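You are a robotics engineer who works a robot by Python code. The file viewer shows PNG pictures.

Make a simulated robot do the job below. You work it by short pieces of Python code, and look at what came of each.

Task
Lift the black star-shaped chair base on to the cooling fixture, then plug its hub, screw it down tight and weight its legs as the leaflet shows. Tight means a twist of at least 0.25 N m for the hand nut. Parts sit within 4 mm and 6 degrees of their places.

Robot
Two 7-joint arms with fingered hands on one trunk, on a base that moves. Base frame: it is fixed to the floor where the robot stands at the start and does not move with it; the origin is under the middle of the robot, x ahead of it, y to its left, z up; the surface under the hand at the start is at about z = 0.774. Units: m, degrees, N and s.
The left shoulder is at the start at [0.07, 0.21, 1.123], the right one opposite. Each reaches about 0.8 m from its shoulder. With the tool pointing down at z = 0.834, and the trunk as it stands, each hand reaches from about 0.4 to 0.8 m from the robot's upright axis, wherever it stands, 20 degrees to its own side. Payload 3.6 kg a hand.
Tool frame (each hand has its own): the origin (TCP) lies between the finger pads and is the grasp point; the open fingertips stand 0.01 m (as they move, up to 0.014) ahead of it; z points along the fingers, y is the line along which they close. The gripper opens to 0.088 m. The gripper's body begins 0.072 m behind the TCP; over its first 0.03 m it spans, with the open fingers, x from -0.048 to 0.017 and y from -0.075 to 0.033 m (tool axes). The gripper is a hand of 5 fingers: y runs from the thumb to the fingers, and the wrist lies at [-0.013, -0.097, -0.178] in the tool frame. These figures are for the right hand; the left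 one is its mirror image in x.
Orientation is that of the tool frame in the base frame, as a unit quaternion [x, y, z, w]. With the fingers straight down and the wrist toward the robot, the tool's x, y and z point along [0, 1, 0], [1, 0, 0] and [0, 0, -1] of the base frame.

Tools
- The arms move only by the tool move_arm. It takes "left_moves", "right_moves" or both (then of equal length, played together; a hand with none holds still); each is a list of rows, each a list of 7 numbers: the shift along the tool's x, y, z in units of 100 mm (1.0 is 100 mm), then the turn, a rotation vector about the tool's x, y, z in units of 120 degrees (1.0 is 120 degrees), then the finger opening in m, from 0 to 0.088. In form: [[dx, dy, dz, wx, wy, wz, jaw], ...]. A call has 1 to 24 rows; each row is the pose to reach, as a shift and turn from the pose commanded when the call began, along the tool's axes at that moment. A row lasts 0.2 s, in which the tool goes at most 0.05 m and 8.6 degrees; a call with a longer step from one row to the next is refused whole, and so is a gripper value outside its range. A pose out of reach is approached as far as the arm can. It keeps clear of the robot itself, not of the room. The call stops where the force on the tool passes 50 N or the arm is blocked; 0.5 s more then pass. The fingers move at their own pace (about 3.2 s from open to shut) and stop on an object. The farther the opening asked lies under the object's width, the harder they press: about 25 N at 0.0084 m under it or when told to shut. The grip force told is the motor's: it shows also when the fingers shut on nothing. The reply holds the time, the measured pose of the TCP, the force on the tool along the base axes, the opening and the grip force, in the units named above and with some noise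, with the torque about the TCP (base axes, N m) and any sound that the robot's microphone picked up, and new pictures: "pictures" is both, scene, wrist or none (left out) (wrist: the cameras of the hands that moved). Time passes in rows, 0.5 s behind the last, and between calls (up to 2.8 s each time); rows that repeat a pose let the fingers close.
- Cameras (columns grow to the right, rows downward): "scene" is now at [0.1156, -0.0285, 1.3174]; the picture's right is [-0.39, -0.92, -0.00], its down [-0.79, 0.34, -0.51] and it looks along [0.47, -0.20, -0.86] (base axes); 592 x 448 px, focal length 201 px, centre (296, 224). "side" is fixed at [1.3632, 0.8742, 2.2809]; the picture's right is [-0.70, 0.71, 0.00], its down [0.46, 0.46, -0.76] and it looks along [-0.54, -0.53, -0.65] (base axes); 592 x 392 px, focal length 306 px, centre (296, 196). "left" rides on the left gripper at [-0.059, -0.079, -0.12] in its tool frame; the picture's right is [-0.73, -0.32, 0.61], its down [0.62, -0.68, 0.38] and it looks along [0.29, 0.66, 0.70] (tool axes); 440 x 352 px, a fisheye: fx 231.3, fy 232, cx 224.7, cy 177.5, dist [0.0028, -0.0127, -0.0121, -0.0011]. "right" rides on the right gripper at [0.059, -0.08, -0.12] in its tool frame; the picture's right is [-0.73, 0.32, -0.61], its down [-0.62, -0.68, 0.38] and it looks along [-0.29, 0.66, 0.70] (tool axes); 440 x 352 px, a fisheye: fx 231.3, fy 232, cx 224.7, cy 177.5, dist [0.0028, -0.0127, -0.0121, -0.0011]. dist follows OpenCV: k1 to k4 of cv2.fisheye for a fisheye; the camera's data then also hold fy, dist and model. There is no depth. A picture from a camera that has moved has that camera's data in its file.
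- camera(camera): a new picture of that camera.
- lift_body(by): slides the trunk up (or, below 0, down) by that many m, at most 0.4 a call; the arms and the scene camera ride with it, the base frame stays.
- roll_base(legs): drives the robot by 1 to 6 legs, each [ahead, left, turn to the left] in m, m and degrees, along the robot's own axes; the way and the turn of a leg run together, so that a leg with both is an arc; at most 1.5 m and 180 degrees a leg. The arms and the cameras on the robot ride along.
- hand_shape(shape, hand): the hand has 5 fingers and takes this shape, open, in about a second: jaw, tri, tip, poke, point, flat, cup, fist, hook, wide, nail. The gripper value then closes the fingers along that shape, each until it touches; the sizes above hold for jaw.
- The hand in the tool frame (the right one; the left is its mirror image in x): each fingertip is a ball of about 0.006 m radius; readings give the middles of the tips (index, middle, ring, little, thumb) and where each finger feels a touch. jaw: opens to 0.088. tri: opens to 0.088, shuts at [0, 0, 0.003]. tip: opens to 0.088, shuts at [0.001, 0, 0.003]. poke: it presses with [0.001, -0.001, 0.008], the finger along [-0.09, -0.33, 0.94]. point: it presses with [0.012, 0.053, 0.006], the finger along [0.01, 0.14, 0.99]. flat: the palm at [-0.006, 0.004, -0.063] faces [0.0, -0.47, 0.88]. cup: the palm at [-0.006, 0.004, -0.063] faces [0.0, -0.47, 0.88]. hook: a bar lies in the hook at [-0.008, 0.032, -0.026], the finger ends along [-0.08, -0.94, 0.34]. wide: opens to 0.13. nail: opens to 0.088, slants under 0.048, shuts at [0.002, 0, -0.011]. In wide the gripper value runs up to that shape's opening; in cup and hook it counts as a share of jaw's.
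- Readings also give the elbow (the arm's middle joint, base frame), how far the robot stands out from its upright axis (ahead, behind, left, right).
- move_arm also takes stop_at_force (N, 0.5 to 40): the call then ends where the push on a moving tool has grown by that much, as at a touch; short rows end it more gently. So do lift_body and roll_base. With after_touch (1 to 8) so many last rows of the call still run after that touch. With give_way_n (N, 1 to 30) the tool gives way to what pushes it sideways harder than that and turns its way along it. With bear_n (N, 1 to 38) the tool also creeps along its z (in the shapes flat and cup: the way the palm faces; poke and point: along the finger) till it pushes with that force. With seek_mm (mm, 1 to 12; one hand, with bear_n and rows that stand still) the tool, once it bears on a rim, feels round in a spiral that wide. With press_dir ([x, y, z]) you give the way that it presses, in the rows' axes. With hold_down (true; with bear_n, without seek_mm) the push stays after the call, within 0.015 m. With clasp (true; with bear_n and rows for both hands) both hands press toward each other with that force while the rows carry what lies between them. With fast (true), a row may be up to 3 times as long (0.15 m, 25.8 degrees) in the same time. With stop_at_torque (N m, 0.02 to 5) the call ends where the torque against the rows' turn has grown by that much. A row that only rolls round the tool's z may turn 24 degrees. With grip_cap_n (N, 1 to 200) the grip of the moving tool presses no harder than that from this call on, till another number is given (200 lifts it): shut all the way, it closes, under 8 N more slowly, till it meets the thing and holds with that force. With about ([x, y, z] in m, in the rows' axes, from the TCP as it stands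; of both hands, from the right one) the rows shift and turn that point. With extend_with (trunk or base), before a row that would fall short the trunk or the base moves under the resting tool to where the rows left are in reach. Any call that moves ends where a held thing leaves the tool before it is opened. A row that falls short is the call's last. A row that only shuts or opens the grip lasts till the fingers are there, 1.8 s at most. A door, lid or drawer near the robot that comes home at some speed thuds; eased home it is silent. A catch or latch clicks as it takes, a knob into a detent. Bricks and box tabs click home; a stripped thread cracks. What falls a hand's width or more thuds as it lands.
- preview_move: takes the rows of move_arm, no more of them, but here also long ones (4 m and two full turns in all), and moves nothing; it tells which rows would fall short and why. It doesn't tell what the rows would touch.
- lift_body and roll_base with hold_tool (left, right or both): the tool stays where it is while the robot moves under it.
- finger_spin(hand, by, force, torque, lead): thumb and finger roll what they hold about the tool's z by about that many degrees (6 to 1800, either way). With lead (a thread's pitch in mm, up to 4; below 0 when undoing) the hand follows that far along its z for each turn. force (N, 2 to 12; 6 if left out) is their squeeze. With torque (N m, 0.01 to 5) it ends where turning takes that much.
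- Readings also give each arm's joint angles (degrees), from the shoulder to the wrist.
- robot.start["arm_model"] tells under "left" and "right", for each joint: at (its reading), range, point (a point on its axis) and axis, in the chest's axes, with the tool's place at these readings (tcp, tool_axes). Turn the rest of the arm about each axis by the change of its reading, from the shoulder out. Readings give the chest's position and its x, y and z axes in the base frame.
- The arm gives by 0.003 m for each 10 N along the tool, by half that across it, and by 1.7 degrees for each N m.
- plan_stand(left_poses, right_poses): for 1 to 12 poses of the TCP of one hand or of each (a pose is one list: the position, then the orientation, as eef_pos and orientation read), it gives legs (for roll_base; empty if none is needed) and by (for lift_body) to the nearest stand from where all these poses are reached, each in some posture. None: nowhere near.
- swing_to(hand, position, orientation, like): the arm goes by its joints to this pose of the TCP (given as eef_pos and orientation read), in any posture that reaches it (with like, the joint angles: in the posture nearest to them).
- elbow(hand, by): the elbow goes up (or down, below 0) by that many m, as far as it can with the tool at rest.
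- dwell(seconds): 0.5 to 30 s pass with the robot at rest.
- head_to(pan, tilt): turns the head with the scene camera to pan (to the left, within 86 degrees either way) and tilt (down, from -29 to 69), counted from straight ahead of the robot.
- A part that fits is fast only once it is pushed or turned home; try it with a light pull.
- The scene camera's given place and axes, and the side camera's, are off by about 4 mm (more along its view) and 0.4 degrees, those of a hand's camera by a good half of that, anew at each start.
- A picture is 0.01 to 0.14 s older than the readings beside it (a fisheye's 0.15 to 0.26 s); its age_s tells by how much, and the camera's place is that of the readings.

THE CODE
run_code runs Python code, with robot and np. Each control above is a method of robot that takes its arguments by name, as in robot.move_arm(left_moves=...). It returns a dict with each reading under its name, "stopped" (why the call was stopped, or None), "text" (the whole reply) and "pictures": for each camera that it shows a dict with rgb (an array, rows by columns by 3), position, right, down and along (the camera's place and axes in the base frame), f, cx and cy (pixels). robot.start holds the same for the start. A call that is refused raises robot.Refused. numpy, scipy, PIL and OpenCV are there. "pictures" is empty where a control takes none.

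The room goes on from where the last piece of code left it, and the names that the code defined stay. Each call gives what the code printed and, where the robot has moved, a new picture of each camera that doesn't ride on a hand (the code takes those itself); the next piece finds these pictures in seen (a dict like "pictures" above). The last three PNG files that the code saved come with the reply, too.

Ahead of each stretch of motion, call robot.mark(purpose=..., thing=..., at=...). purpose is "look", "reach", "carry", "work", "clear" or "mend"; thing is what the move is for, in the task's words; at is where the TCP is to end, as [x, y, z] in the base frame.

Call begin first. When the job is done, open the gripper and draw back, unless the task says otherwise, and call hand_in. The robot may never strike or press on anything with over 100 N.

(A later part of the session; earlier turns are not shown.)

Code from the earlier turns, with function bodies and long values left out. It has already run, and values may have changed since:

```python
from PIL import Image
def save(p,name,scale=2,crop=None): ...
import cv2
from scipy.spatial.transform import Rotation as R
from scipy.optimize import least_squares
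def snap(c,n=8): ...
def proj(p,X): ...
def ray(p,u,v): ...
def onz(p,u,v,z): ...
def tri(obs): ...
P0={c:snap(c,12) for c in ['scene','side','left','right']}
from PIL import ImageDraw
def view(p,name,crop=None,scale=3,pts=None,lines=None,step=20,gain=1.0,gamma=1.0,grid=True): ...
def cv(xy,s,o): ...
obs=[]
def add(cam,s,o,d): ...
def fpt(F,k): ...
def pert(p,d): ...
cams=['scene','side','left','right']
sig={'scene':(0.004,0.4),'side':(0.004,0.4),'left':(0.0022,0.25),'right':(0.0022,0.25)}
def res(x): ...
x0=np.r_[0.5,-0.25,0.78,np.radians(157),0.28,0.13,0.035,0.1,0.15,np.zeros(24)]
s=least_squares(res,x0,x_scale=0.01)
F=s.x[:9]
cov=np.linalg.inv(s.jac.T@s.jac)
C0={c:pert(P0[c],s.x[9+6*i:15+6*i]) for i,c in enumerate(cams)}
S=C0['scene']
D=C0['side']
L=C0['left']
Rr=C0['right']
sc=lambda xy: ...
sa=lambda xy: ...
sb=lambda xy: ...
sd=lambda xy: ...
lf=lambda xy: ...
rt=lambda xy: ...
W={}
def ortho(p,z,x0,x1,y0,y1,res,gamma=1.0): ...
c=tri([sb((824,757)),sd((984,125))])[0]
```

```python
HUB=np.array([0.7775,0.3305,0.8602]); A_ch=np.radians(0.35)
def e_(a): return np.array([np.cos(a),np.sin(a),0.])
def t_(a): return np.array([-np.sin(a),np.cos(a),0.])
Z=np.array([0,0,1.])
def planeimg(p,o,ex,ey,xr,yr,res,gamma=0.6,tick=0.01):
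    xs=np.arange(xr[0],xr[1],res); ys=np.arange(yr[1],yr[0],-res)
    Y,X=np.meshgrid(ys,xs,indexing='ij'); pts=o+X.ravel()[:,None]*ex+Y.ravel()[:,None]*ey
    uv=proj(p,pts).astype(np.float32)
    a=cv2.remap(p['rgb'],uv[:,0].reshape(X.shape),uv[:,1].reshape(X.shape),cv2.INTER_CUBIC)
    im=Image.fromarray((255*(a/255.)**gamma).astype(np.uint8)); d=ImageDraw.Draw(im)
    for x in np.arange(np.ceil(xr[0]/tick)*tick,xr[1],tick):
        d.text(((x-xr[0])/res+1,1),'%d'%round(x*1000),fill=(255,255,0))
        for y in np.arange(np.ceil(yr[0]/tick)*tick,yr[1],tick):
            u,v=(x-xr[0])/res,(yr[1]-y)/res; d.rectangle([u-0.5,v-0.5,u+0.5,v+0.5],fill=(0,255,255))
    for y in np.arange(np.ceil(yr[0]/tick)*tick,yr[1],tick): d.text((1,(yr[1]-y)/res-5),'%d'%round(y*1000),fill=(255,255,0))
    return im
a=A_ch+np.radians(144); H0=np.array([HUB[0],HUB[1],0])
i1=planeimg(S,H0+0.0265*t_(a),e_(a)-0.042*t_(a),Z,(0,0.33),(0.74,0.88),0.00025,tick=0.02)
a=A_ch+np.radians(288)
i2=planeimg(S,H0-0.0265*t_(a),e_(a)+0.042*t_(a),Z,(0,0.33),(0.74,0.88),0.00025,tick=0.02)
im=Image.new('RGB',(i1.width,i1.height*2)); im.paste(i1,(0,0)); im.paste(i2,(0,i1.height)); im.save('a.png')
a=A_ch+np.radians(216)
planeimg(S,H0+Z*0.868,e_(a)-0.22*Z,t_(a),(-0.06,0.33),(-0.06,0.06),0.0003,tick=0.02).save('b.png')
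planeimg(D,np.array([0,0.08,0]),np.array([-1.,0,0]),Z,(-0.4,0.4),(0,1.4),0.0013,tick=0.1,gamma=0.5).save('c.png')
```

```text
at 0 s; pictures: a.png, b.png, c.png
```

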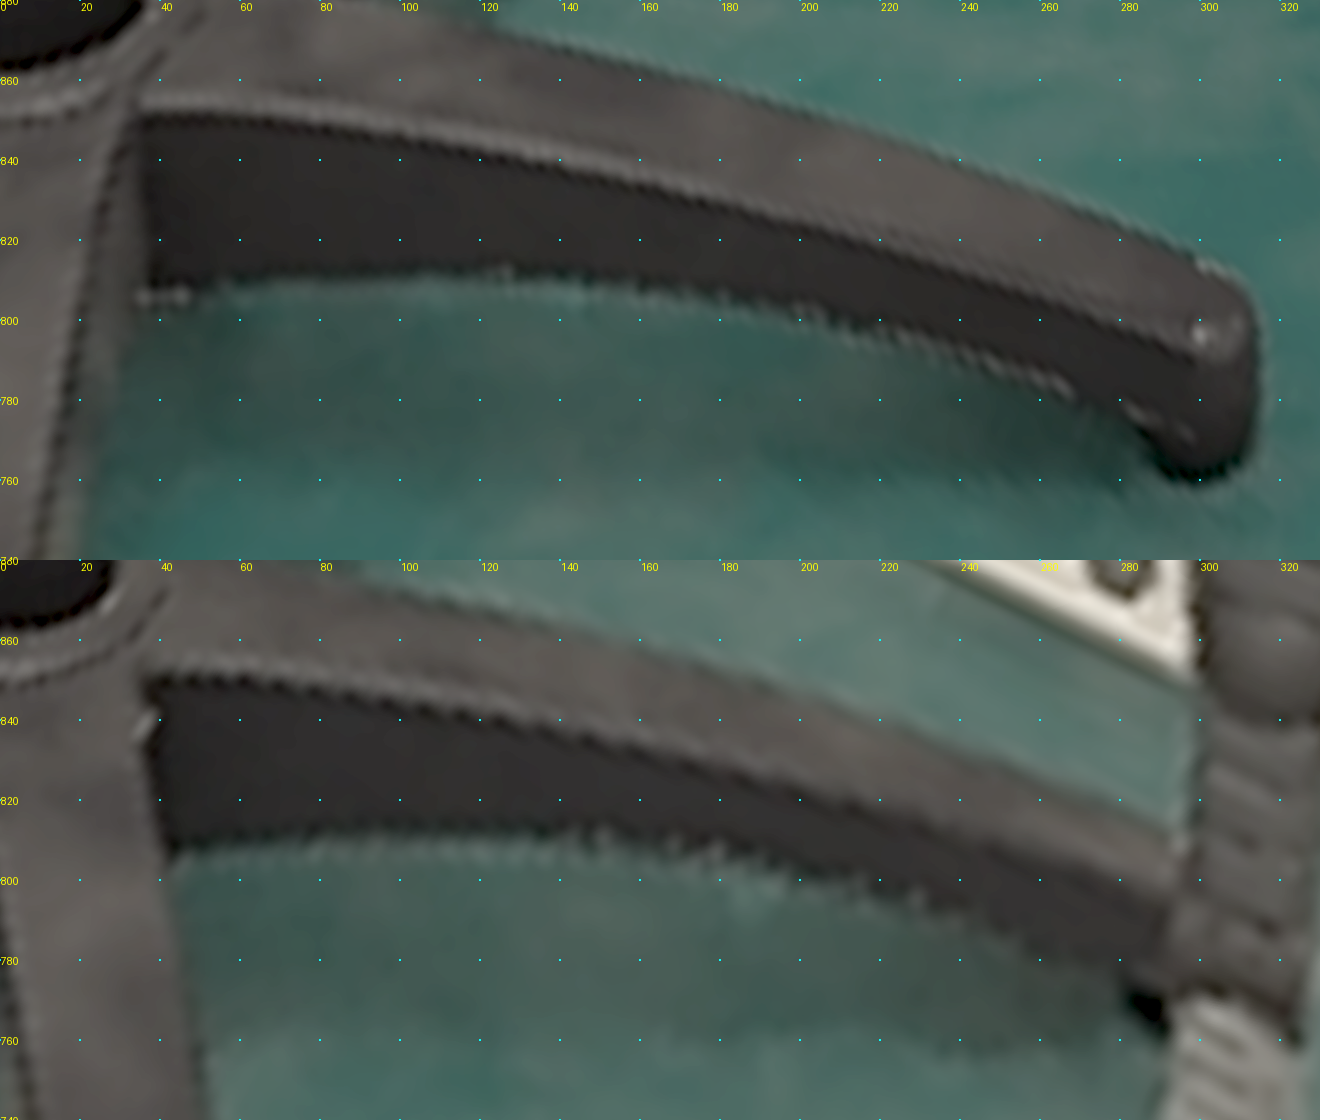

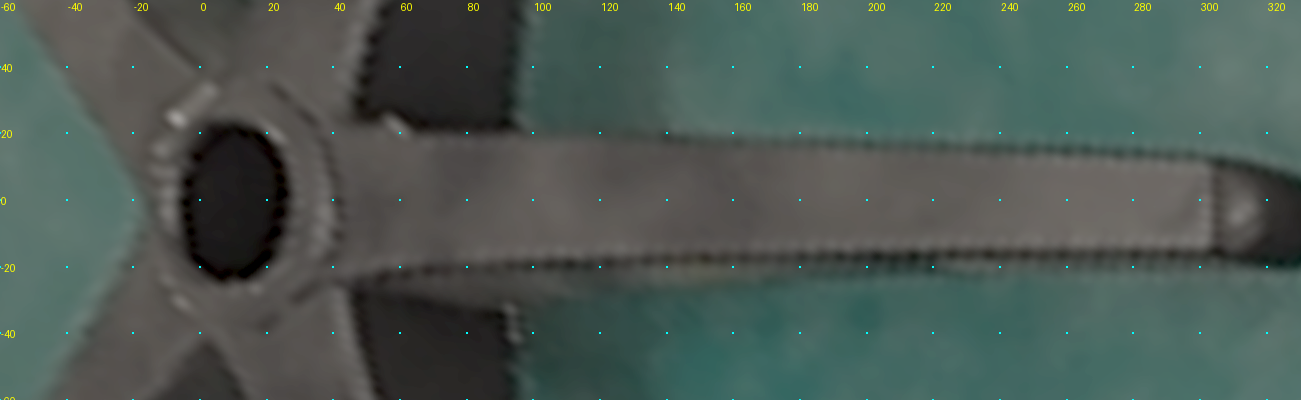

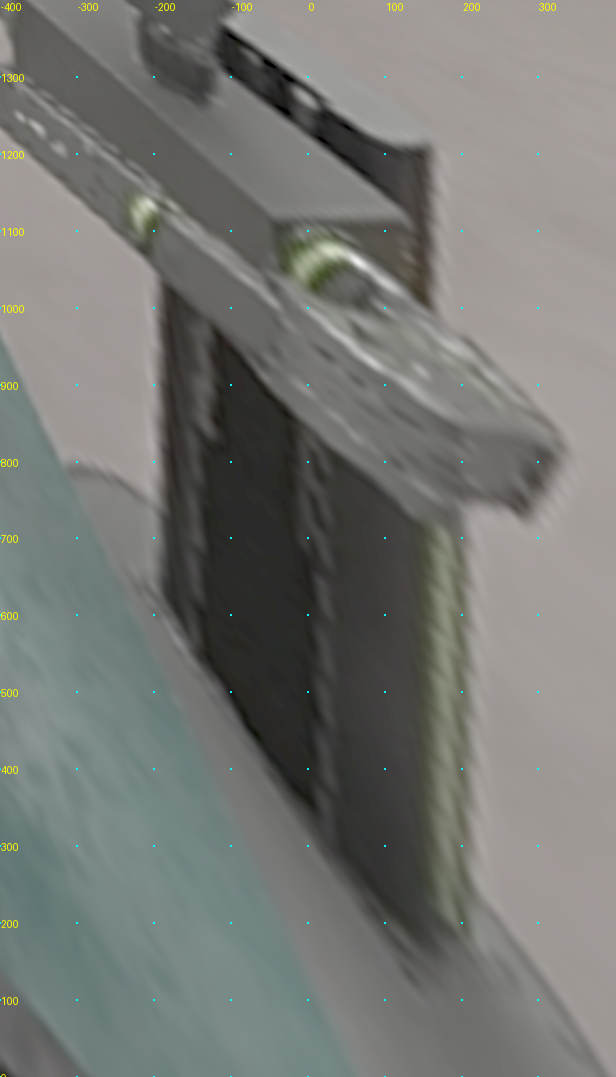

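```python
AM=robot.start['arm_model']
def Rz(a): return R.from_euler('z',a,degrees=True).as_matrix()
def Rx(a): return R.from_euler('x',a,degrees=True).as_matrix()
def Ry(a): return R.from_euler('y',a,degrees=True).as_matrix()
DOWN=np.array([[0,1,0],[1,0,0],[0,0,-1.]]).T
def ori(yaw,pitch=0,roll=0):
    # pitch>0: fingers tip forward (toward tool +y); roll>0: fingers tip toward tool +x
    return Rz(yaw)@DOWN@Rx(-pitch)@Ry(roll)
def rod(ax,a):
    K=np.array([[0,-ax[2],ax[1]],[ax[2],0,-ax[0]],[-ax[1],ax[0],0]]); return np.eye(3)+np.sin(a)*K+(1-np.cos(a))*K@K
KM={h:dict(at=np.array(m['at']),rng=np.array(m['range']),pt=np.array(m['point']),ax=np.array(m['axis'])/np.linalg.norm(m['axis'],axis=1)[:,None],tcp=np.array(m['tcp']),T=np.array(m['tool_axes']).T) for h,m in AM.items()}
def fk(h,q,full=False):
    m=KM[h]; Rm=np.eye(3); t=np.zeros(3); pts=[];axs=[]
    for i in range(7):
        pts.append(Rm@m['pt'][i]+t); axs.append(Rm@m['ax'][i])
        Ri=rod(m['ax'][i],np.radians(q[i]-m['at'][i])); t=t+Rm@(m['pt'][i]-Ri@m['pt'][i]); Rm=Rm@Ri
    p=Rm@m['tcp']+t
    return (p,Rm@m['T'],np.array(pts),np.array(axs)) if full else (p,Rm@m['T'])
def ik(h,p,Rt,stand,q0,it=80,null=0.3):
    # stand: x,y,heading,chest z
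    Rb=Rz(stand[2]); pc=Rb.T@(np.array(p)-np.array([stand[0],stand[1],stand[3]]))-np.array([0.003,-0.002,0]); Rc=Rb.T@Rt
    m=KM[h]; q=np.array(q0,float); lo,hi=m['rng'].T; mid=(lo+hi)/2; half=(hi-lo)/2
    for i in range(it):
        pp,RR,pts,axs=fk(h,q,True)
        e=np.r_[pc-pp,0.3*R.from_matrix(Rc@RR.T).as_rotvec()]
        J=np.r_[np.cross(axs,pp-pts).T,0.3*axs.T]
        Ji=J.T@np.linalg.inv(J@J.T+1e-4*np.eye(6))
        g=-((q-mid)/half)**7*null*(i<it-10)
        dq=Ji@e+(np.eye(7)-Ji@J)@g
        dq*=min(1,0.3/max(np.abs(dq).max(),1e-9))
        q=np.clip(q+np.degrees(dq),lo,hi)
    pp,RR,pts,axs=fk(h,q,True)
    err=np.linalg.norm(np.r_[pc-pp,0.3*R.from_matrix(Rc@RR.T).as_rotvec()])
    el=Rb@pts[3]+np.array([stand[0],stand[1],stand[3]])
    return q,err,np.minimum(q-lo,hi-q).min(),el
def show(h,p,Rt,stand,q0=None,tag=''):
    q,e,mg,el=ik(h,p,Rt,stand,KM[h]['at'] if q0 is None else q0)
    print(tag,h,q.round(0),'err %.3f margin %.0f'%(e,mg),'elbow',el.round(2)); return q
TH=-22.62; U=e_(np.radians(TH)); V=t_(np.radians(TH))
def st(u,v,hd,z=1.123): p=u*U+v*V; return (p[0],p[1],hd,z)
def grips(c,yaw,z,r=0.085,roll=0):
    pl=np.array([c[0],c[1],z])+r*e_(np.radians(yaw+72)); pr=np.array([c[0],c[1],z])+r*e_(np.radians(yaw-72))
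    return {'left':(pl,ori(yaw-18,0,-roll)),'right':(pr,ori(yaw+18,0,roll))}
for stand in [st(0,0.36,0),st(0,0.36,0,1.2),st(0.05,0.42,-5,1.15)]:
  print(np.round(stand,3))
  for z in [0.83,1.03]:
    for h,(p,Rt) in grips(HUB,0.35,z).items(): show(h,p,Rt,stand,tag='pick %.2f'%z)
for stand in [st(0,-0.27,0),st(0.05,-0.27,0,1.15),st(0.05,-0.2,-5,1.15),st(0.1,-0.3,8,1.15),st(0,0,0)]:
  print(np.round(stand,3))
  for z in [1.03,0.845]:
    for h,(p,Rt) in grips(F[:2],13.4,z).items(): show(h,p,Rt,stand,tag='place %.2f'%z)
view(S,'a.png',(0,260,330,448),4,gamma=0.5)
print(onz(S,147,311,0.02)@U,onz(S,147,311,0.02)@V,onz(S,60,296,0.05)@U,onz(S,60,296,0.05)@V)
```

```text
[0.138 0.332 0.    1.123]
pick 0.83 left [ 76.  24. -88.  69.  58. -51.  37.] err 0.000 margin 30 elbow [0.49 0.64 1.05]
pick 0.83 right [-66. 147.  45.  78.  75. -25.  60.] err 0.205 margin 0 elbow [ 0.46 -0.03  1.21]
pick 1.03 left [104.  24. -98.  71.  84. -60.  33.] err 0.000 margin 21 elbow [0.49 0.64 1.19]
pick 1.03 right [-66. 147.  68.  73.  94. -52.  34.] err 0.099 margin 0 elbow [ 0.46 -0.02  1.22]
[0.138 0.332 0.    1.2  ]
pick 0.83 left [ 67.  19. -85.  59.  52. -44.  34.] err 0.000 margin 37 elbow [0.48 0.62 1.08]
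pick 0.83 right [-66. 147.  39.  78.  53. -19.  84.] err 0.280 margin 0 elbow [ 0.46 -0.03  1.29]
pick 1.03 left [ 93.  26. -94.  74.  73. -57.  37.] err 0.000 margin 24 elbow [0.49 0.65 1.22]
pick 1.03 right [-66. 147.  58.  77.  90. -41.  41.] err 0.120 margin 0 elbow [ 0.46 -0.02  1.3 ]
[ 0.208  0.368 -5.     1.15 ]
pick 0.83 left [ 73.  34. -92.  92.  44. -56.  60.] err 0.000 margin 25 elbow [0.56 0.7  1.07]
pick 0.83 right [-66. 147.  43.  91.  53. -26.  79.] err 0.180 margin 0 elbow [ 0.5  -0.02  1.24]
pick 1.03 left [ 108.   35. -104.   97.   74.  -62.   56.] err 0.000 margin 19 elbow [0.56 0.71 1.22]
pick 1.03 right [-65. 147.  65.  91.  87. -48.  43.] err 0.041 margin 0 elbow [ 0.49 -0.01  1.25]
[-0.104 -0.249  0.     1.123]
place 1.03 left [ 109.   24. -105.   78.   79.  -63.   54.] err 0.000 margin 18 elbow [0.24 0.06 1.21]
place 1.03 right [-66. 147.  66.  64. 110. -48.   8.] err 0.136 margin 0 elbow [ 0.22 -0.6   1.22]
place 0.84 left [ 81.  25. -95.  77.  52. -58.  60.] err 0.000 margin 23 elbow [0.25 0.06 1.08]
place 0.84 right [-66. 147.  46.  70. 109. -20.  16.] err 0.222 margin 0 elbow [ 0.22 -0.61  1.22]
[-0.058 -0.268  0.     1.15 ]
place 1.03 left [ 110.   33. -107.   94.   73.  -63.   63.] err 0.000 margin 18 elbow [0.27 0.08 1.23]
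place 1.03 right [-66. 147.  65.  79.  99. -45.  23.] err 0.090 margin 0 elbow [ 0.26 -0.62  1.25]
place 0.84 left [ 78.  32. -96.  90.  45. -59.  68.] err 0.000 margin 22 elbow [0.28 0.08 1.09]
place 0.84 right [-66. 147.  45.  81.  79. -19.  47.] err 0.206 margin 0 elbow [ 0.26 -0.63  1.24]
[-0.031 -0.204 -5.     1.15 ]
place 1.03 left [ 115.   31. -112.  102.   73.  -66.   77.] err 0.000 margin 15 elbow [0.32 0.11 1.26]
place 1.03 right [-66. 147.  64.  82. 103. -43.  16.] err 0.051 margin 0 elbow [ 0.26 -0.58  1.25]
place 0.84 left [  83.   31. -104.   98.   43.  -64.   83.] err 0.000 margin 17 elbow [0.34 0.11 1.11]
place 0.84 right [-66. 147.  43.  84.  84. -16.  37.] err 0.176 margin 0 elbow [ 0.26 -0.59  1.24]
[-0.023 -0.315  8.     1.15 ]
place 1.03 left [ 109.   31. -105.   97.   74.  -62.   60.] err 0.000 margin 19 elbow [0.26 0.07 1.23]
place 1.03 right [-61. 147.  58.  93.  91. -44.  41.] err 0.011 margin 0 elbow [ 0.33 -0.62  1.27]
place 0.84 left [ 77.  31. -96.  93.  45. -58.  64.] err 0.000 margin 23 elbow [0.26 0.07 1.09]
place 0.84 right [-66. 147.  42.  93.  57. -24.  74.] err 0.130 margin 0 elbow [ 0.34 -0.63  1.24]
[0.    0.    0.    1.123]
place 1.03 left [ 116.  -12. -109.   68.   87.  -68.   78.] err 0.000 margin 11 elbow [0.34 0.12 1.25]
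place 1.03 right [-47. 125.  41.  86. 125. -46. -19.] err 0.000 margin 19 elbow [ 0.22 -0.45  1.24]
place 0.84 left [  87.  -12. -106.   67.   55.  -68.   87.] err 0.000 margin 11 elbow [0.36 0.12 1.1 ]
place 0.84 right [ 54.  59. -57.  85.  81. -54. -14.] err 0.000 margin 27 elbow [ 0.22 -0.46  1.03]
0.28688320528838573 0.9097124247673251 0.3698018663365821 1.4486776441591875
at 0 s; pictures: a.png
```

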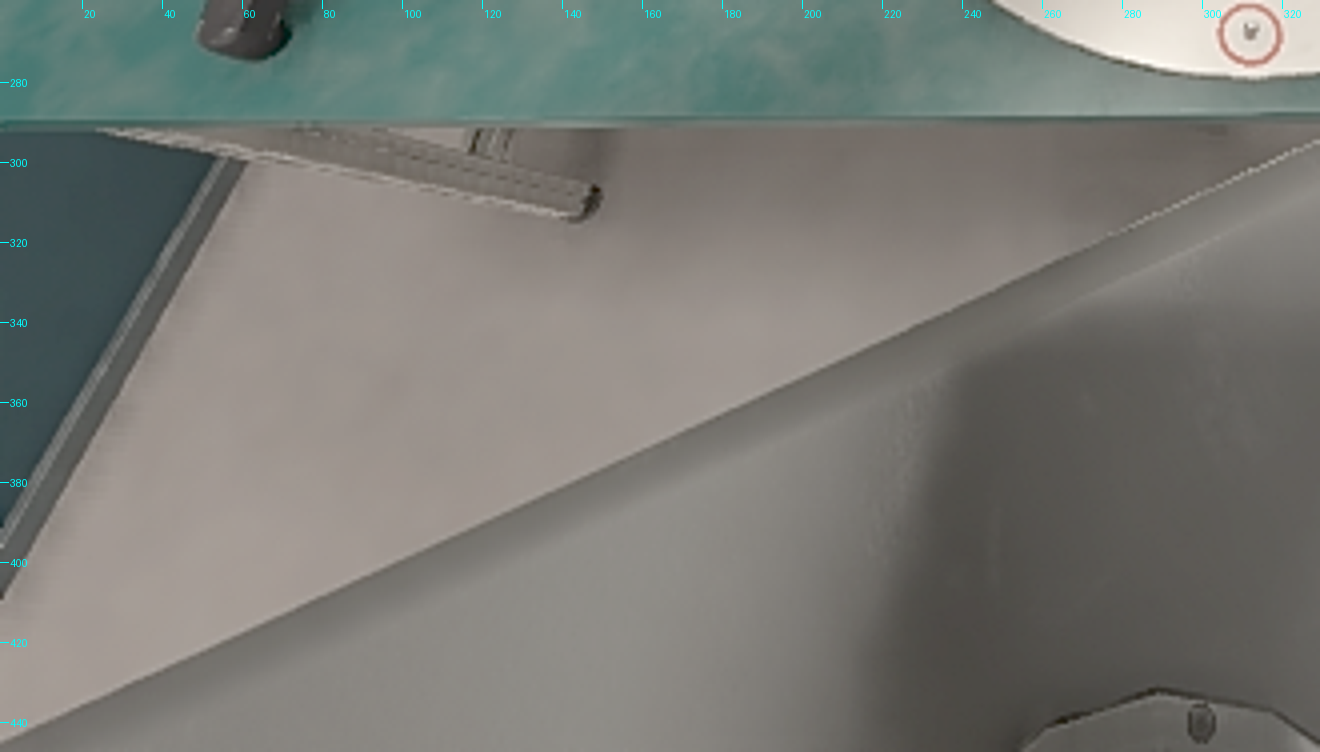

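```python
LAST={'r':robot.start}
def rep(r,hands=('left','right'),full=False):
    LAST['r']=r
    if full: print(r['text']); return r
    print('t',r.get('clock'),'stopped',r['stopped'],'base',r.get('robot x, y, heading'),'chest z',r['chest position'][2])
    for h in hands:
        Rm=R.from_quat(r[h+'_orientation']).as_matrix(); 
        ypr=R.from_matrix(DOWN.T@Rm).as_euler('ZXY',degrees=True)*[-1,-1,1]
        print(' ',h,np.array(r[h+'_eef_pos']),'ypr',ypr.round(1),'F',r[h+'_contact_force'],'T',r[h+'_wrist_torque'],'open',r[h+'_opening'],'grip',r[h+'_grip_force'],'q',np.round(r[h+'_joint angles']))
    return r
robot.mark(purpose='reach',thing='black star-shaped chair base',at=[0.64,0.33,1.07])
r=rep(robot.roll_base(legs=[[0.16,0.328,0]]),full=True)
r=rep(robot.head_to(pan=0,tilt=48))
print(robot.camera(camera='left').keys())
P1={c:snap(c,8) for c in cams}
view(P1['scene'],'a.png',None,2.5); view(P1['left'],'b.png',None,2.5); view(P1['right'],'c.png',None,2.5)
```

```text
clock: 3.0
left_eef_pos: [0.6385, 0.3313, 1.0723]
left_orientation: [0.705, 0.709, 0.0, -0.001]
left_contact_force: [-0.5, -0.8, 0.0]
left_wrist_torque: [-0.01, 0.0, 0.01]
left_opening: 0.0877
left_grip_force: 0.0
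left_shape: jaw
left_fingertips: [[-0.0051, 0.049, 0.0019], [0.0086, 0.0502, 0.0025], [0.0233, 0.0503, 0.0006], [0.0357, 0.048, -0.0159], [0.0002, -0.0501, -0.0003]]
left_joint angles: [121.3, 21.7, -99.6, 109.9, 80.9, -80.9, 89.4]
left_elbow: [0.4823, 0.6311, 1.2723]
right_eef_pos: [0.5654, -0.0669, 1.0927]
right_orientation: [0.705, 0.709, 0.001, -0.003]
right_contact_force: [0.1, 1.1, 0.7]
right_wrist_torque: [-0.04, 0.0, 0.03]
right_opening: 0.0877
right_grip_force: 0.0
right_shape: jaw
right_fingertips: [[0.0051, 0.0489, 0.002], [-0.0086, 0.0499, 0.0029], [-0.0229, 0.0495, 0.0001], [-0.0356, 0.0478, -0.0162], [-0.0004, -0.0497, 0.0008]]
right_joint angles: [33.2, 114.8, -17.7, 121.4, 102.2, -59.5, 25.0]
right_elbow: [0.1877, -0.1632, 1.2396]
trunk travel left (down, up): [-0.659, 0.281]
robot x, y, heading: [0.1567, 0.3302, 0.4]
stands out: [0.544, 0.267, 0.354, 0.568]
chest position: [0.1607, 0.3301, 1.1241]
chest axes: [[1.0, 0.0046, -0.0017], [-0.0046, 1.0, 0.0016], [0.0017, -0.0016, 1.0]]
head pan, tilt: [-23.1, 58.9]
t 4.3 stopped None base [0.1567, 0.3302, 0.4] chest z 1.1241
  left [0.639  0.3317 1.0722] ypr [ 0.3 -0.1  0.1] F [-0.1, -0.3, 0.5] T [-0.04, -0.01, -0.02] open 0.0877 grip 0.0 q [ 121.   22. -100.  110.   81.  -81.   89.]
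  right [ 0.5658 -0.0665  1.0927] ypr [ 0.3 -0.2  0.2] F [-0.2, -1.0, -0.5] T [-0.03, -0.05, -0.01] open 0.0877 grip 0.1 q [ 33. 115. -18. 121. 102. -60.  25.]
dict_keys(['stopped', 'text', 'taken', 'pictures'])
at 4 s; pictures: scene, side, a.png, b.png, c.png
```

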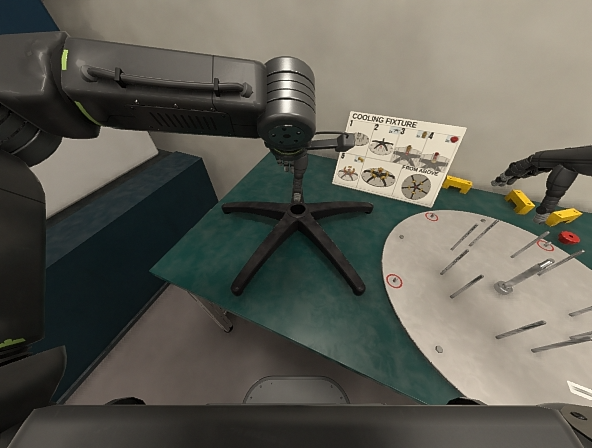

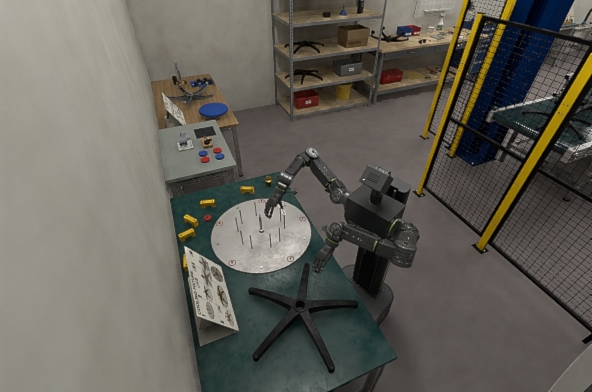

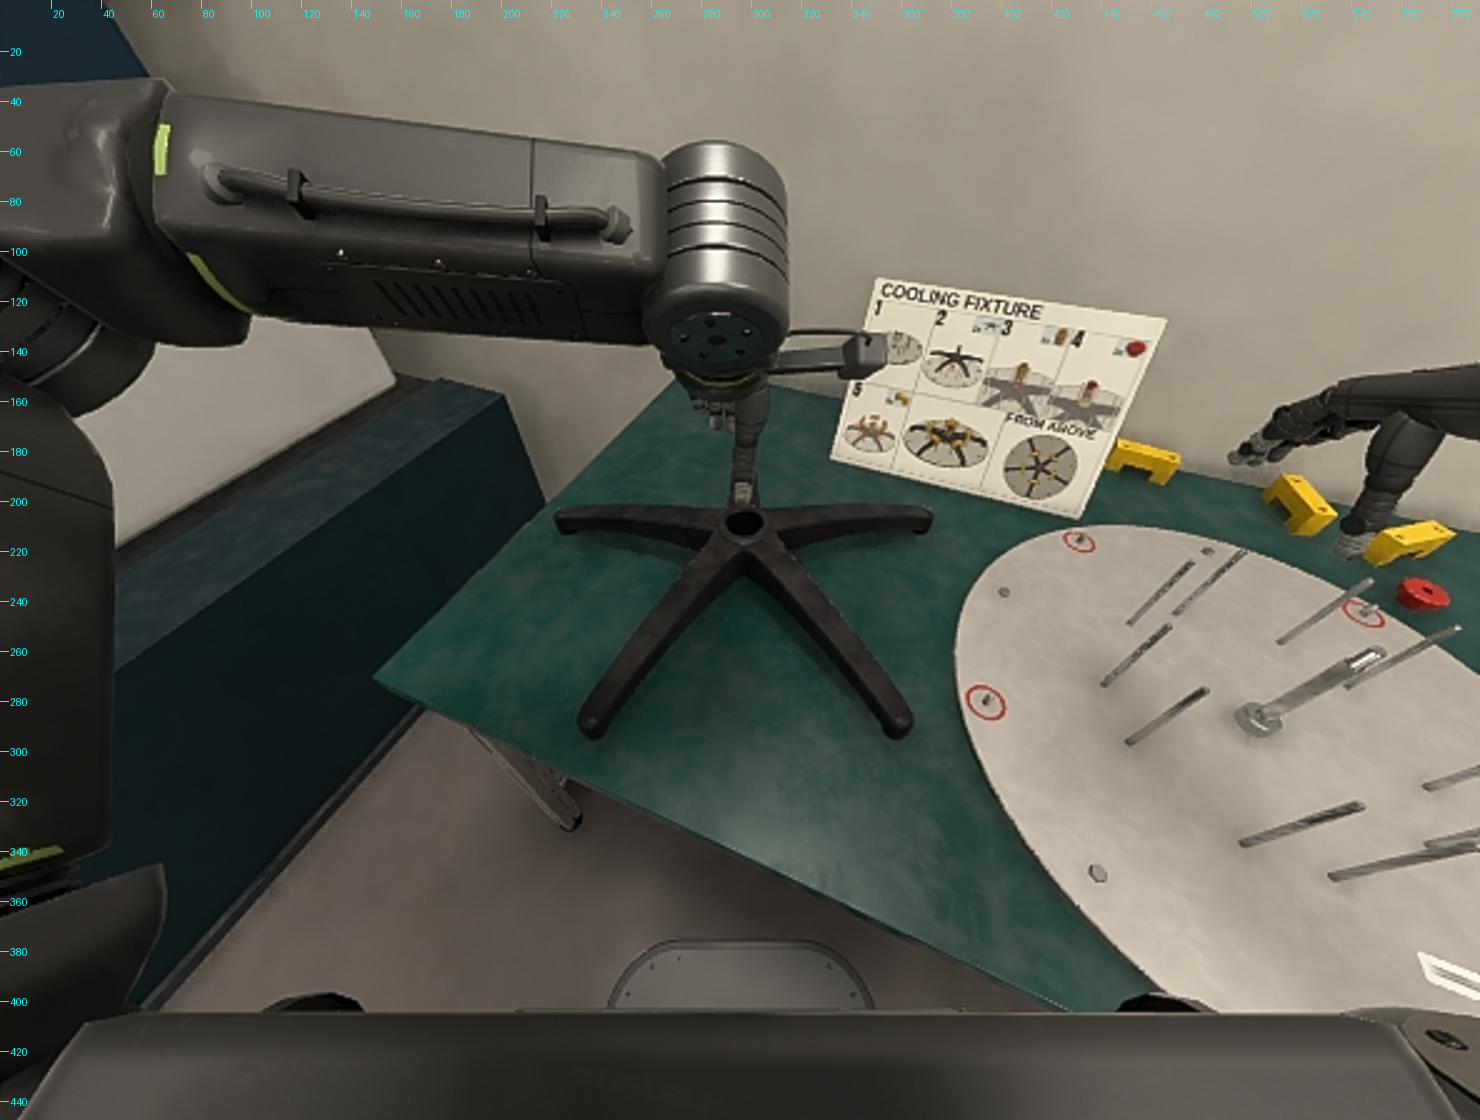

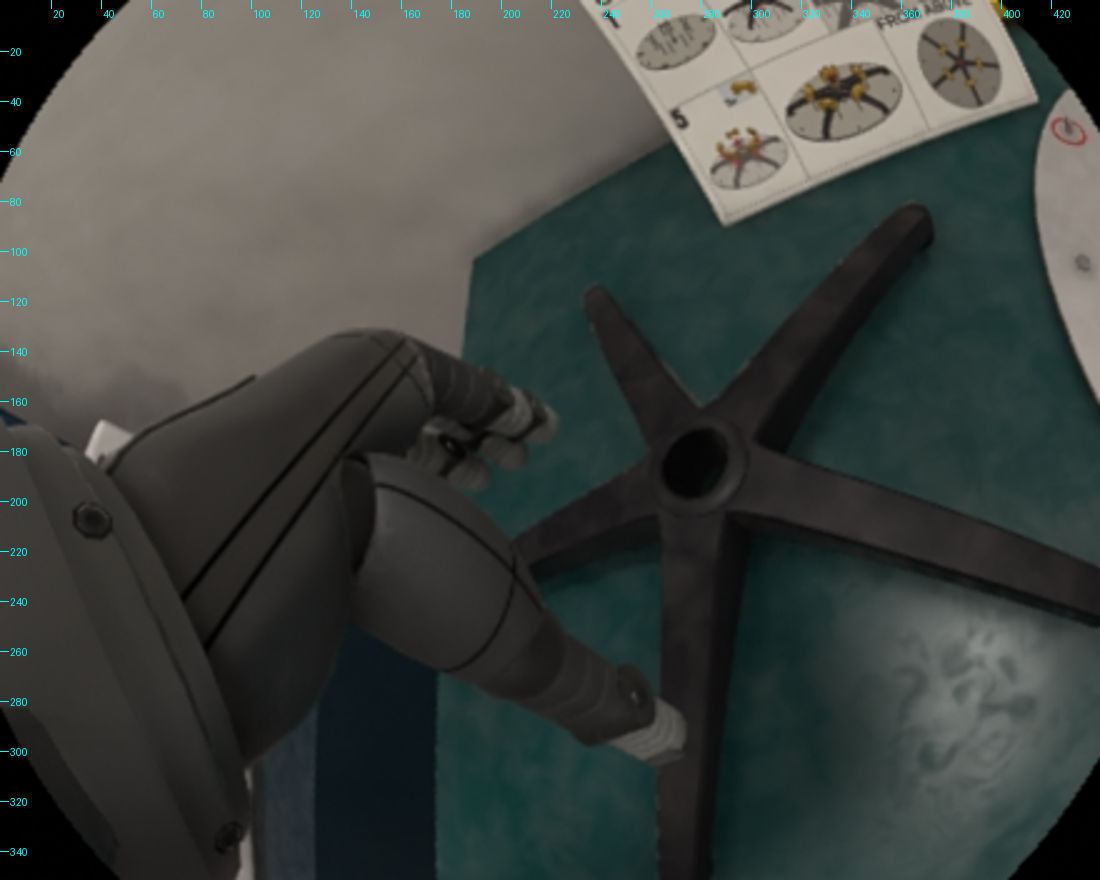

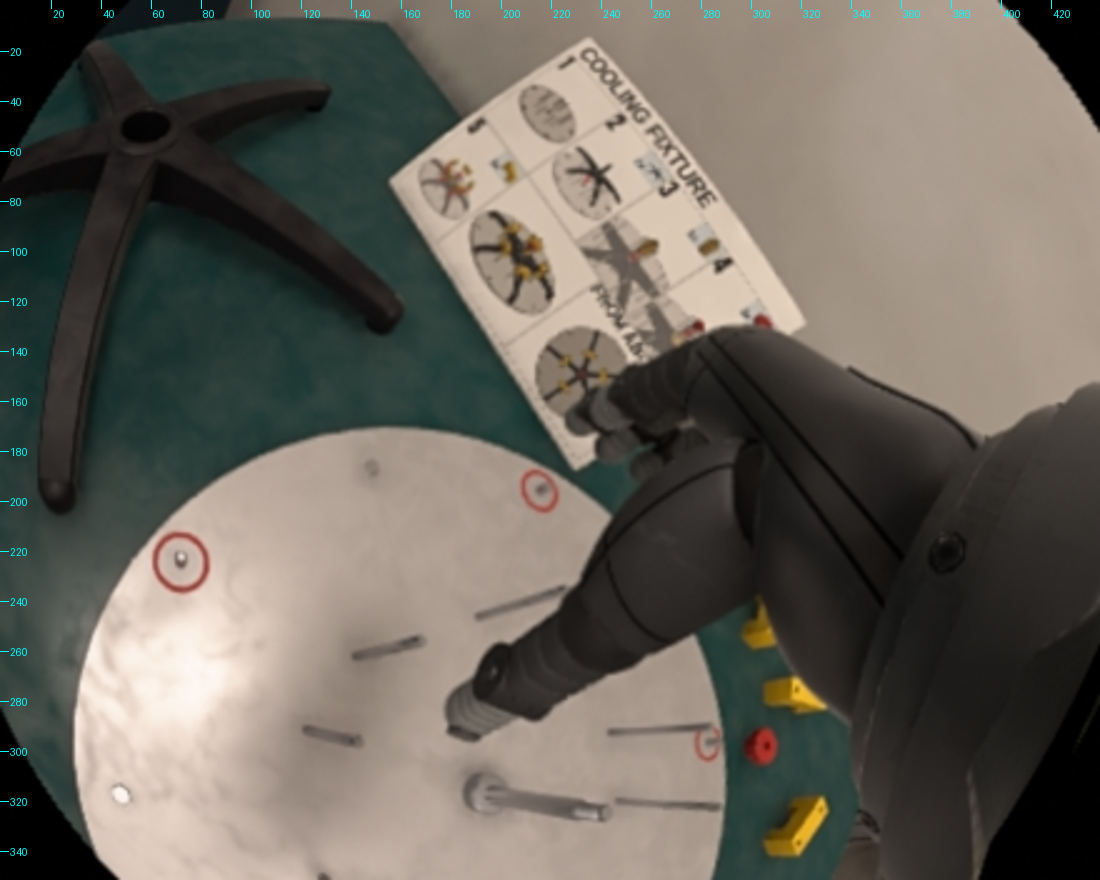

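```python
VW={c+'0':(c,P0[c]) for c in cams}; VW.update({c+'1':(c,P1[c]) for c in ['scene','left','right']})
OB=[(c+'0',k,uv,0.25 if k[0]=='r' else 0.45) for c,k,uv in obs]
def addo(vn,s,o,d,sg=0.45):
    for k,xy in d.items(): OB.append((vn,k,cv(xy,s,o),sg))
addo('scene1',2.5,(0,0),{('r',4):(986,702.5),('r',3):(1079,541.5),('r',2):(1363,613.5),('b',4,1):(1128,743),('b',4,-1):(1104,684),('b',3,1):(1128,624),('b',3,-1):(1174,615),('b',2,1):(1279,643),('b',0,-1):(1242,844),('b',0,1):(1331,877),
 ('t',4,1):(1207,690),('t',4,-1):(1170,626),('t',0,-1):(1361,805),('t',2,-1):(1459,627),('t',2,1):(1372,580),('f','hub'):(744.5,522.5),('f','lbl'):(830.5,458.5),('f','ltl'):(876,278),('f','ltr'):(1167,319),('f','tc'):(373,677.5),('f','nut'):(1424,592.5)})
addo('left1',2.5,(0,0),{('r',3):(1069,131),('f','hub'):(695,462.5),('f','lbl'):(725,226)})
addo('right1',2.5,(0,0),{('r',4):(181,562),('r',3):(539,490.5),('r',2):(708,743),('b',4,1):(306,730),('t',4,1):(357,741),('b',4,-1):(356,657),('t',4,-1):(420,640),('b',3,1):(478,617),('b',2,1):(611,733),('b',2,-1):(618,801),('t',2,-1):(719,807),('p',):(606,813),('f','hub'):(145.5,126.5),('f','lbl'):(389,182),('f','ltl'):(589,37),('f','ltr'):(807,325),('f','nut'):(764,746)})
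addo('scene0',6,(20,120),{('f','hub'):(541,301)}); addo('side0',9,(240,255),{('f','hub'):(541,451)})
addo('scene0',10,(270,90),{('f','nut'):(957,399)}); addo('side0',10,(170,165),{('f','nut'):(375,525)})
addo('left0',2.5,(0,0),{('f','tc'):(284,812),('f','lbl'):(480,345),('f','ltl'):(354,168)})
addo('side0',5,(160,160),{('f','tc'):(1187,987),('f','lbl'):(394,853),('f','ltl'):(186,782),('f','ltr'):(121,430)})
addo('scene0',2.5,(0,0),{('f','lbl'):(429,338),('f','ltr'):(653,113)})
addo('right0',2.5,(0,0),{('f','lbl'):(299,27),('f','ltr'):(620,65)})
def cal(p,d):
    M=np.array([p['right'],p['down'],p['along']]).T
    u,_,vt=np.linalg.svd(M); M=u@vt
    q=dict(p); q['position']=p['position']+M@d[:3]; M2=M@R.from_rotvec(d[3:6]).as_matrix()
    q['right'],q['down'],q['along']=M2.T; return q
MT={c:np.zeros(6) for c in cams}; VD={}; FP={}
def BA(vs=(0.0006,0.06),zprior=None):
    global F
    vn=list(VW); fn=sorted({k[1] for _,k,_,_ in OB if k[0]=='f'})
    for n in fn:
        if n not in FP: FP[n]=tri([(VW[v][1],*uv) for v,k,uv,_ in OB if k==('f',n)])[0]
    x0=np.r_[F,np.concatenate([MT[c] for c in cams]),np.concatenate([VD.get(v,np.zeros(6)) for v in vn]),np.concatenate([FP[n] for n in fn])]
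    G={v:[(k,uv,sg) for w,k,uv,sg in OB if w==v] for v in vn}
    def un(x):
        return x[:9],{c:x[9+6*i:15+6*i] for i,c in enumerate(cams)},{v:x[33+6*i:39+6*i] for i,v in enumerate(vn)},{n:x[33+6*len(vn)+3*i:36+6*len(vn)+3*i] for i,n in enumerate(fn)}
    def rs(x,det=False):
        Fx,m,vd,fp=un(x); out=[]
        for v in vn:
            if G[v]:
                c,p=VW[v]; q=cal(p,m[c]+vd[v])
                X=np.array([fp[k[1]] if k[0]=='f' else fpt(Fx,k) for k,_,_ in G[v]])
                e=(proj(q,X)-np.array([uv for _,uv,_ in G[v]]))
                if det: print(v,'rms %.2f max %.2f'%(np.sqrt((e**2).mean()),np.abs(e).max()),G[v][np.abs(e).max(1).argmax()][0],(vd[v][:3]*1000).round(1),np.degrees(vd[v][3:]).round(2))
                out.append((e/np.array([sg for _,_,sg in G[v]])[:,None]).ravel())
            out+= [vd[v][:3]/vs[0],vd[v][3:]/np.radians(vs[1])]
        for c in cams: out+=[m[c][:3]/sig[c][0],m[c][3:]/np.radians(sig[c][1])]
        if zprior: out.append([(Fx[2]-zprior[0])/zprior[1]])
        return np.concatenate(out)
    s=least_squares(rs,x0,x_scale=0.01); F,m,vd,fp=un(s.x); MT.update(m); VD.update(vd); FP.update(fp); rs(s.x,True)
    sd_=np.sqrt(np.diag(np.linalg.inv(s.jac.T@s.jac)))
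    print('F',F,np.degrees(F[3]),'sd',sd_[:4],'cost',s.cost,len(s.fun))
    for i,c in enumerate(cams): print(c,(MT[c][:3]*1000).round(1),np.degrees(MT[c][3:]).round(2),'sd',(sd_[9+6*i:12+6*i]*1000).round(1))
    print(FP)
BA()
BA(zprior=(0.774,0.0005))
```

```text
scene0 rms 0.18 max 0.47 ('t', 1, -1) [ 0.1  0.  -0.2] [-0.01 -0.01 -0.03]
side0 rms 0.11 max 0.27 ('f', 'lbl') [-0.  -0.   0.1] [-0.01  0.01  0.  ]
left0 rms 0.30 max 0.90 ('b', 0, -1) [-0.2 -0.6  0.3] [ 0.02 -0.01 -0.05]
right0 rms 0.30 max 0.67 ('b', 1, -1) [ 0.4  0.  -0.4] [-0.    0.04 -0.01]
scene1 rms 0.27 max 0.65 ('t', 2, -1) [-0.1  0.   0.2] [0.01 0.01 0.03]
left1 rms 0.25 max 0.54 ('r', 3) [0.2 0.4 0. ] [-0.03  0.02  0.05]
right1 rms 0.21 max 0.51 ('b', 2, 1) [-0.3  0.1  0.1] [-0.   -0.05  0.02]
F [ 0.538  -0.2543  0.7727  2.7448  0.2977  0.1499  0.036   0.1267  0.1578] 157.2643590671971 sd [0.0015 0.0015 0.0018 0.0015] cost 53.00250141912385 326
scene [ 1.   1.2 -0.3] [-0.17 -0.11  0.05] sd [1.5 1.6 1.5]
side [-0.5 -0.1  2.5] [-0.31  0.3   0.14] sd [3.5 3.3 3.1]
left [ 0.2 -1.7  4.3] [-0.23  0.06  0.06] sd [1.4 1.5 1.5]
right [ 0.6  1.3 -4.1] [-0.11 -0.07  0.11] sd [1.5 1.5 1.5]
{'hub': array([0.7774, 0.3285, 0.8612]), 'lbl': array([1.0528, 0.1681, 0.7611]), 'ltl': array([1.1922, 0.1113, 1.0232]), 'ltr': array([ 1.0283, -0.2767,  1.0224]), 'nut': array([ 0.722 , -0.6067,  0.7835]), 'tc': array([0.6052, 0.8028, 0.7556])}
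scene0 rms 0.18 max 0.47 ('t', 1, -1) [ 0.1  0.  -0.2] [-0.01 -0.01 -0.03]
side0 rms 0.11 max 0.27 ('f', 'lbl') [-0.  -0.   0.1] [-0.01  0.01  0.  ]
left0 rms 0.30 max 0.89 ('b', 0, -1) [-0.3 -0.6  0.2] [ 0.02 -0.01 -0.05]
right0 rms 0.31 max 0.67 ('b', 1, -1) [ 0.4 -0.1 -0.5] [-0.    0.04 -0.01]
scene1 rms 0.28 max 0.67 ('t', 2, -1) [-0.  -0.   0.2] [0.01 0.01 0.03]
left1 rms 0.25 max 0.53 ('r', 3) [0.3 0.4 0. ] [-0.03  0.02  0.05]
right1 rms 0.21 max 0.50 ('b', 2, 1) [-0.3  0.1  0.1] [-0.01 -0.05  0.02]
F [ 0.5379 -0.2542  0.7739  2.7449  0.2976  0.1498  0.0359  0.1266  0.1577] 157.2700137953266 sd [0.0015 0.0015 0.0005 0.0015] cost 53.24077115012717 327
scene [ 1.1  0.7 -0.9] [-0.17 -0.11  0.04] sd [1.5 1.5 1.2]
side [-0.5 -0.3  2.7] [-0.29  0.3   0.14] sd [3.5 3.3 3.1]
left [-0.3 -1.9  3.7] [-0.22  0.05  0.05] sd [1.3 1.4 1.2]
right [ 1.   0.9 -4.7] [-0.1  -0.07  0.11] sd [1.4 1.4 1.1]
{'hub': array([0.7772, 0.3284, 0.8622]), 'lbl': array([1.0524, 0.1681, 0.7622]), 'ltl': array([1.1919, 0.1114, 1.0242]), 'ltr': array([ 1.028 , -0.2765,  1.0235]), 'nut': array([ 0.7219, -0.6063,  0.7847]), 'tc': array([0.605 , 0.8025, 0.7565])}
at 4 s; pictures: none, as the robot has not moved
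```

```python
from scipy.spatial.transform import Slerp
HUB=FP['hub'].copy()
def pose(h,r=None):
    r=r or LAST['r']; return np.array(r[h+'_eef_pos'],float),R.from_quat(r[h+'_orientation']).as_matrix()
CMD={h:pose(h) for h in ['left','right']}; JAW={'left':0.088,'right':0.088}
def sync(*hs):
    for h in hs or ('left','right'): CMD[h]=pose(h)
def dense(p0,R0,j0,wps,blend=0.04):
    # dense path through waypoints with rounded corners
    P=[np.array(p0)]+[np.array(w[0],float) for w in wps]; Rs=[R0]; Js=[j0]
    for w in wps:
        Rs.append(w[1] if len(w)>1 and w[1] is not None else Rs[-1]); Js.append(w[2] if len(w)>2 and w[2] is not None else Js[-1])
    n=len(P)-1; ts=np.linspace(0,n,200*n+1); P=np.array(P)
    lin=lambda t:np.stack([np.interp(t,np.arange(n+1),P[:,k]) for k in range(3)],-1)
    X=lin(ts)
    for i in range(1,n):
        l0=np.linalg.norm(P[i]-P[i-1]); l1=np.linalg.norm(P[i+1]-P[i]); b=min(blend,0.45*l0,0.45*l1)
        if b<1e-4: continue
        a0,a1=i-b/l0,i+b/l1; m=(ts>a0)&(ts<a1); s=np.interp(ts[m],[a0,i,a1],[0,.5,1])[:,None]
        X[m]=(1-s)**2*lin(a0)+2*s*(1-s)*P[i]+s**2*lin(a1)
    return X,Slerp(np.arange(n+1),R.from_matrix(np.array(Rs)))(ts),np.interp(ts,np.arange(n+1),Js)
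def plan(paths,step=0.04,ang=7.5,blend=0.04,ease=True):
    Dn={h:dense(*CMD[h],JAW[h],w,blend) for h,w in paths.items()}
    ds=np.max([np.maximum(np.linalg.norm(np.diff(X,axis=0),axis=1)/step,np.degrees((Q[:-1].inv()*Q[1:]).magnitude())/ang) for X,Q,J in Dn.values()],0)+1e-7
    s=np.r_[0,np.cumsum(ds)]; T=s[-1]
    if ease and T>2:
        n=int(np.ceil(T+1.5)); w=np.ones(n); w[0]=0.5; w[-1]=0.3; w[-2]=0.7
    else: n=max(1,int(np.ceil(T-1e-3))); w=np.ones(n)
    idx=np.interp(np.cumsum(w)/w.sum()*T,s,np.arange(len(s)))
    out={}
    for h,(X,Q,J) in Dn.items():
        N=np.arange(len(X)); Qs=Slerp(N,Q)(idx)
        out[h]=[(np.array([np.interp(i,N,X[:,k]) for k in range(3)]),Qs[j].as_matrix(),float(np.interp(i,N,J))) for j,i in enumerate(idx)]
    return out
def torows(h,seq):
    p0,R0=CMD[h]
    return [[float(v) for v in np.r_[R0.T@(p-p0)*10,R.from_matrix(R0.T@Rm).as_rotvec(degrees=True)/120,j]] for p,Rm,j in seq]
def run(seqs,quiet=False,**kw):
    n=len(next(iter(seqs.values())))
    for i in range(0,n,24):
        r=robot.move_arm(**{h+'_moves':torows(h,s[i:i+24]) for h,s in seqs.items()},**kw); LAST['r']=r
        for h,s in seqs.items():
            p,Rm,j=s[i:i+24][-1]; JAW[h]=j
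            if r['stopped'] or 'bear_n' in kw or 'give_way_n' in kw: sync(h)
            else:
                CMD[h]=(p,Rm); pm,Rq=pose(h)
                if not quiet: print('  ',h,'err mm',((pm-p)*1000).round(1),'deg',R.from_matrix(Rq@Rm.T).as_rotvec(degrees=True).round(2))
        if r['stopped']: break
    rep(r,tuple(seqs)); extra(r); return r
KNOWN=set(robot.start.keys())
def extra(r):
    for k in r:
        if k not in KNOWN: print('   ',k,':',r[k])
def go(left=None,right=None,step=0.04,ang=7.5,blend=0.04,hold=0,ease=True,**kw):
    paths={h:w for h,w in (('left',left),('right',right)) if w is not None}
    seqs=plan(paths,step,ang,blend,ease)
    for h in seqs: seqs[h]+= [seqs[h][-1]]*hold
    return run(seqs,**kw)
def pv(left=None,right=None,step=0.05,ang=8.5,blend=0.04):
    paths={h:w for h,w in (('left',left),('right',right)) if w is not None}
    seqs=plan(paths,step,ang,blend,False); n=len(next(iter(seqs.values())))
    idx=np.unique(np.linspace(0,n-1,min(n,24)).round().astype(int))
    r=robot.preview_move(**{h+'_moves':torows(h,[s[i] for i in idx]) for h,s in seqs.items()}); print(n,'rows:',r['text']); return r
def look(c,n=8): return cal(snap(c,n),MT[c])
G=grips(HUB,0.3,0.93)
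pv(left=[G['left']],right=[G['right']])
def chair_lines(c,yaw,dz=0,Rm=np.eye(3)):
    rs=np.array([0.036,0.06,0.09,0.12,0.15,0.18,0.21,0.24,0.27,0.298]); zt=np.array([0.854,0.8535,0.8505,0.8455,0.839,0.8315,0.823,0.8135,0.8035,0.793])-0.8602
    w=0.0255-0.04*rs; out=[]
    for k in range(5):
        a=np.radians(yaw+72*k)
        for sgn in (-1,1): out.append(rs[:,None]*e_(a)+sgn*w[:,None]*t_(a)+zt[:,None]*Z)
        out.append(np.array([0.298*e_(a)+0.0135*e_(b)+(0.7575-0.8602)*Z for b in np.linspace(0,2*np.pi,25)]))
    out.append(np.array([0.0255*e_(b) for b in np.linspace(0,2*np.pi,37)]))
    out.append(np.array([0.036*e_(b) for b in np.linspace(0,2*np.pi,37)]))
    return [np.array(c)+dz*Z+l@Rm.T for l in out]
C1={c:cal(P1[c],MT[c]) for c in cams}
view(C1['scene'],'a.png',(210,190,390,305),7,lines=chair_lines(HUB,0.3),gamma=0.6)
view(C1['left'],'b.png',(190,70,440,352),4,lines=chair_lines(HUB,0.3),gamma=0.6)
view(C1['right'],'c.png',(0,0,200,220),5,lines=chair_lines(HUB,0.3),gamma=0.6)
```

```text
9 rows: right hand would fall short: row 8, 9 (row 8: joint 1, 2 at its end (1 is at the shoulder); short by 0.007 m and 0.0 degrees; another posture of the arm reaches the last pose; with extend_with the robot looks for a place from which the rows are in reach)
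left fingertips at the last pose, as now bent (base frame): [[0.847, 0.39, 0.929], [0.852, 0.403, 0.928], [0.857, 0.416, 0.931], [0.859, 0.429, 0.947], [0.754, 0.425, 0.93]]
right fingertips at the last pose, as now bent (base frame): [[0.848, 0.269, 0.928], [0.853, 0.256, 0.927], [0.858, 0.243, 0.93], [0.86, 0.23, 0.946], [0.756, 0.233, 0.929]]
at 4 s; pictures: scene, side, a.png, b.png, c.png
```

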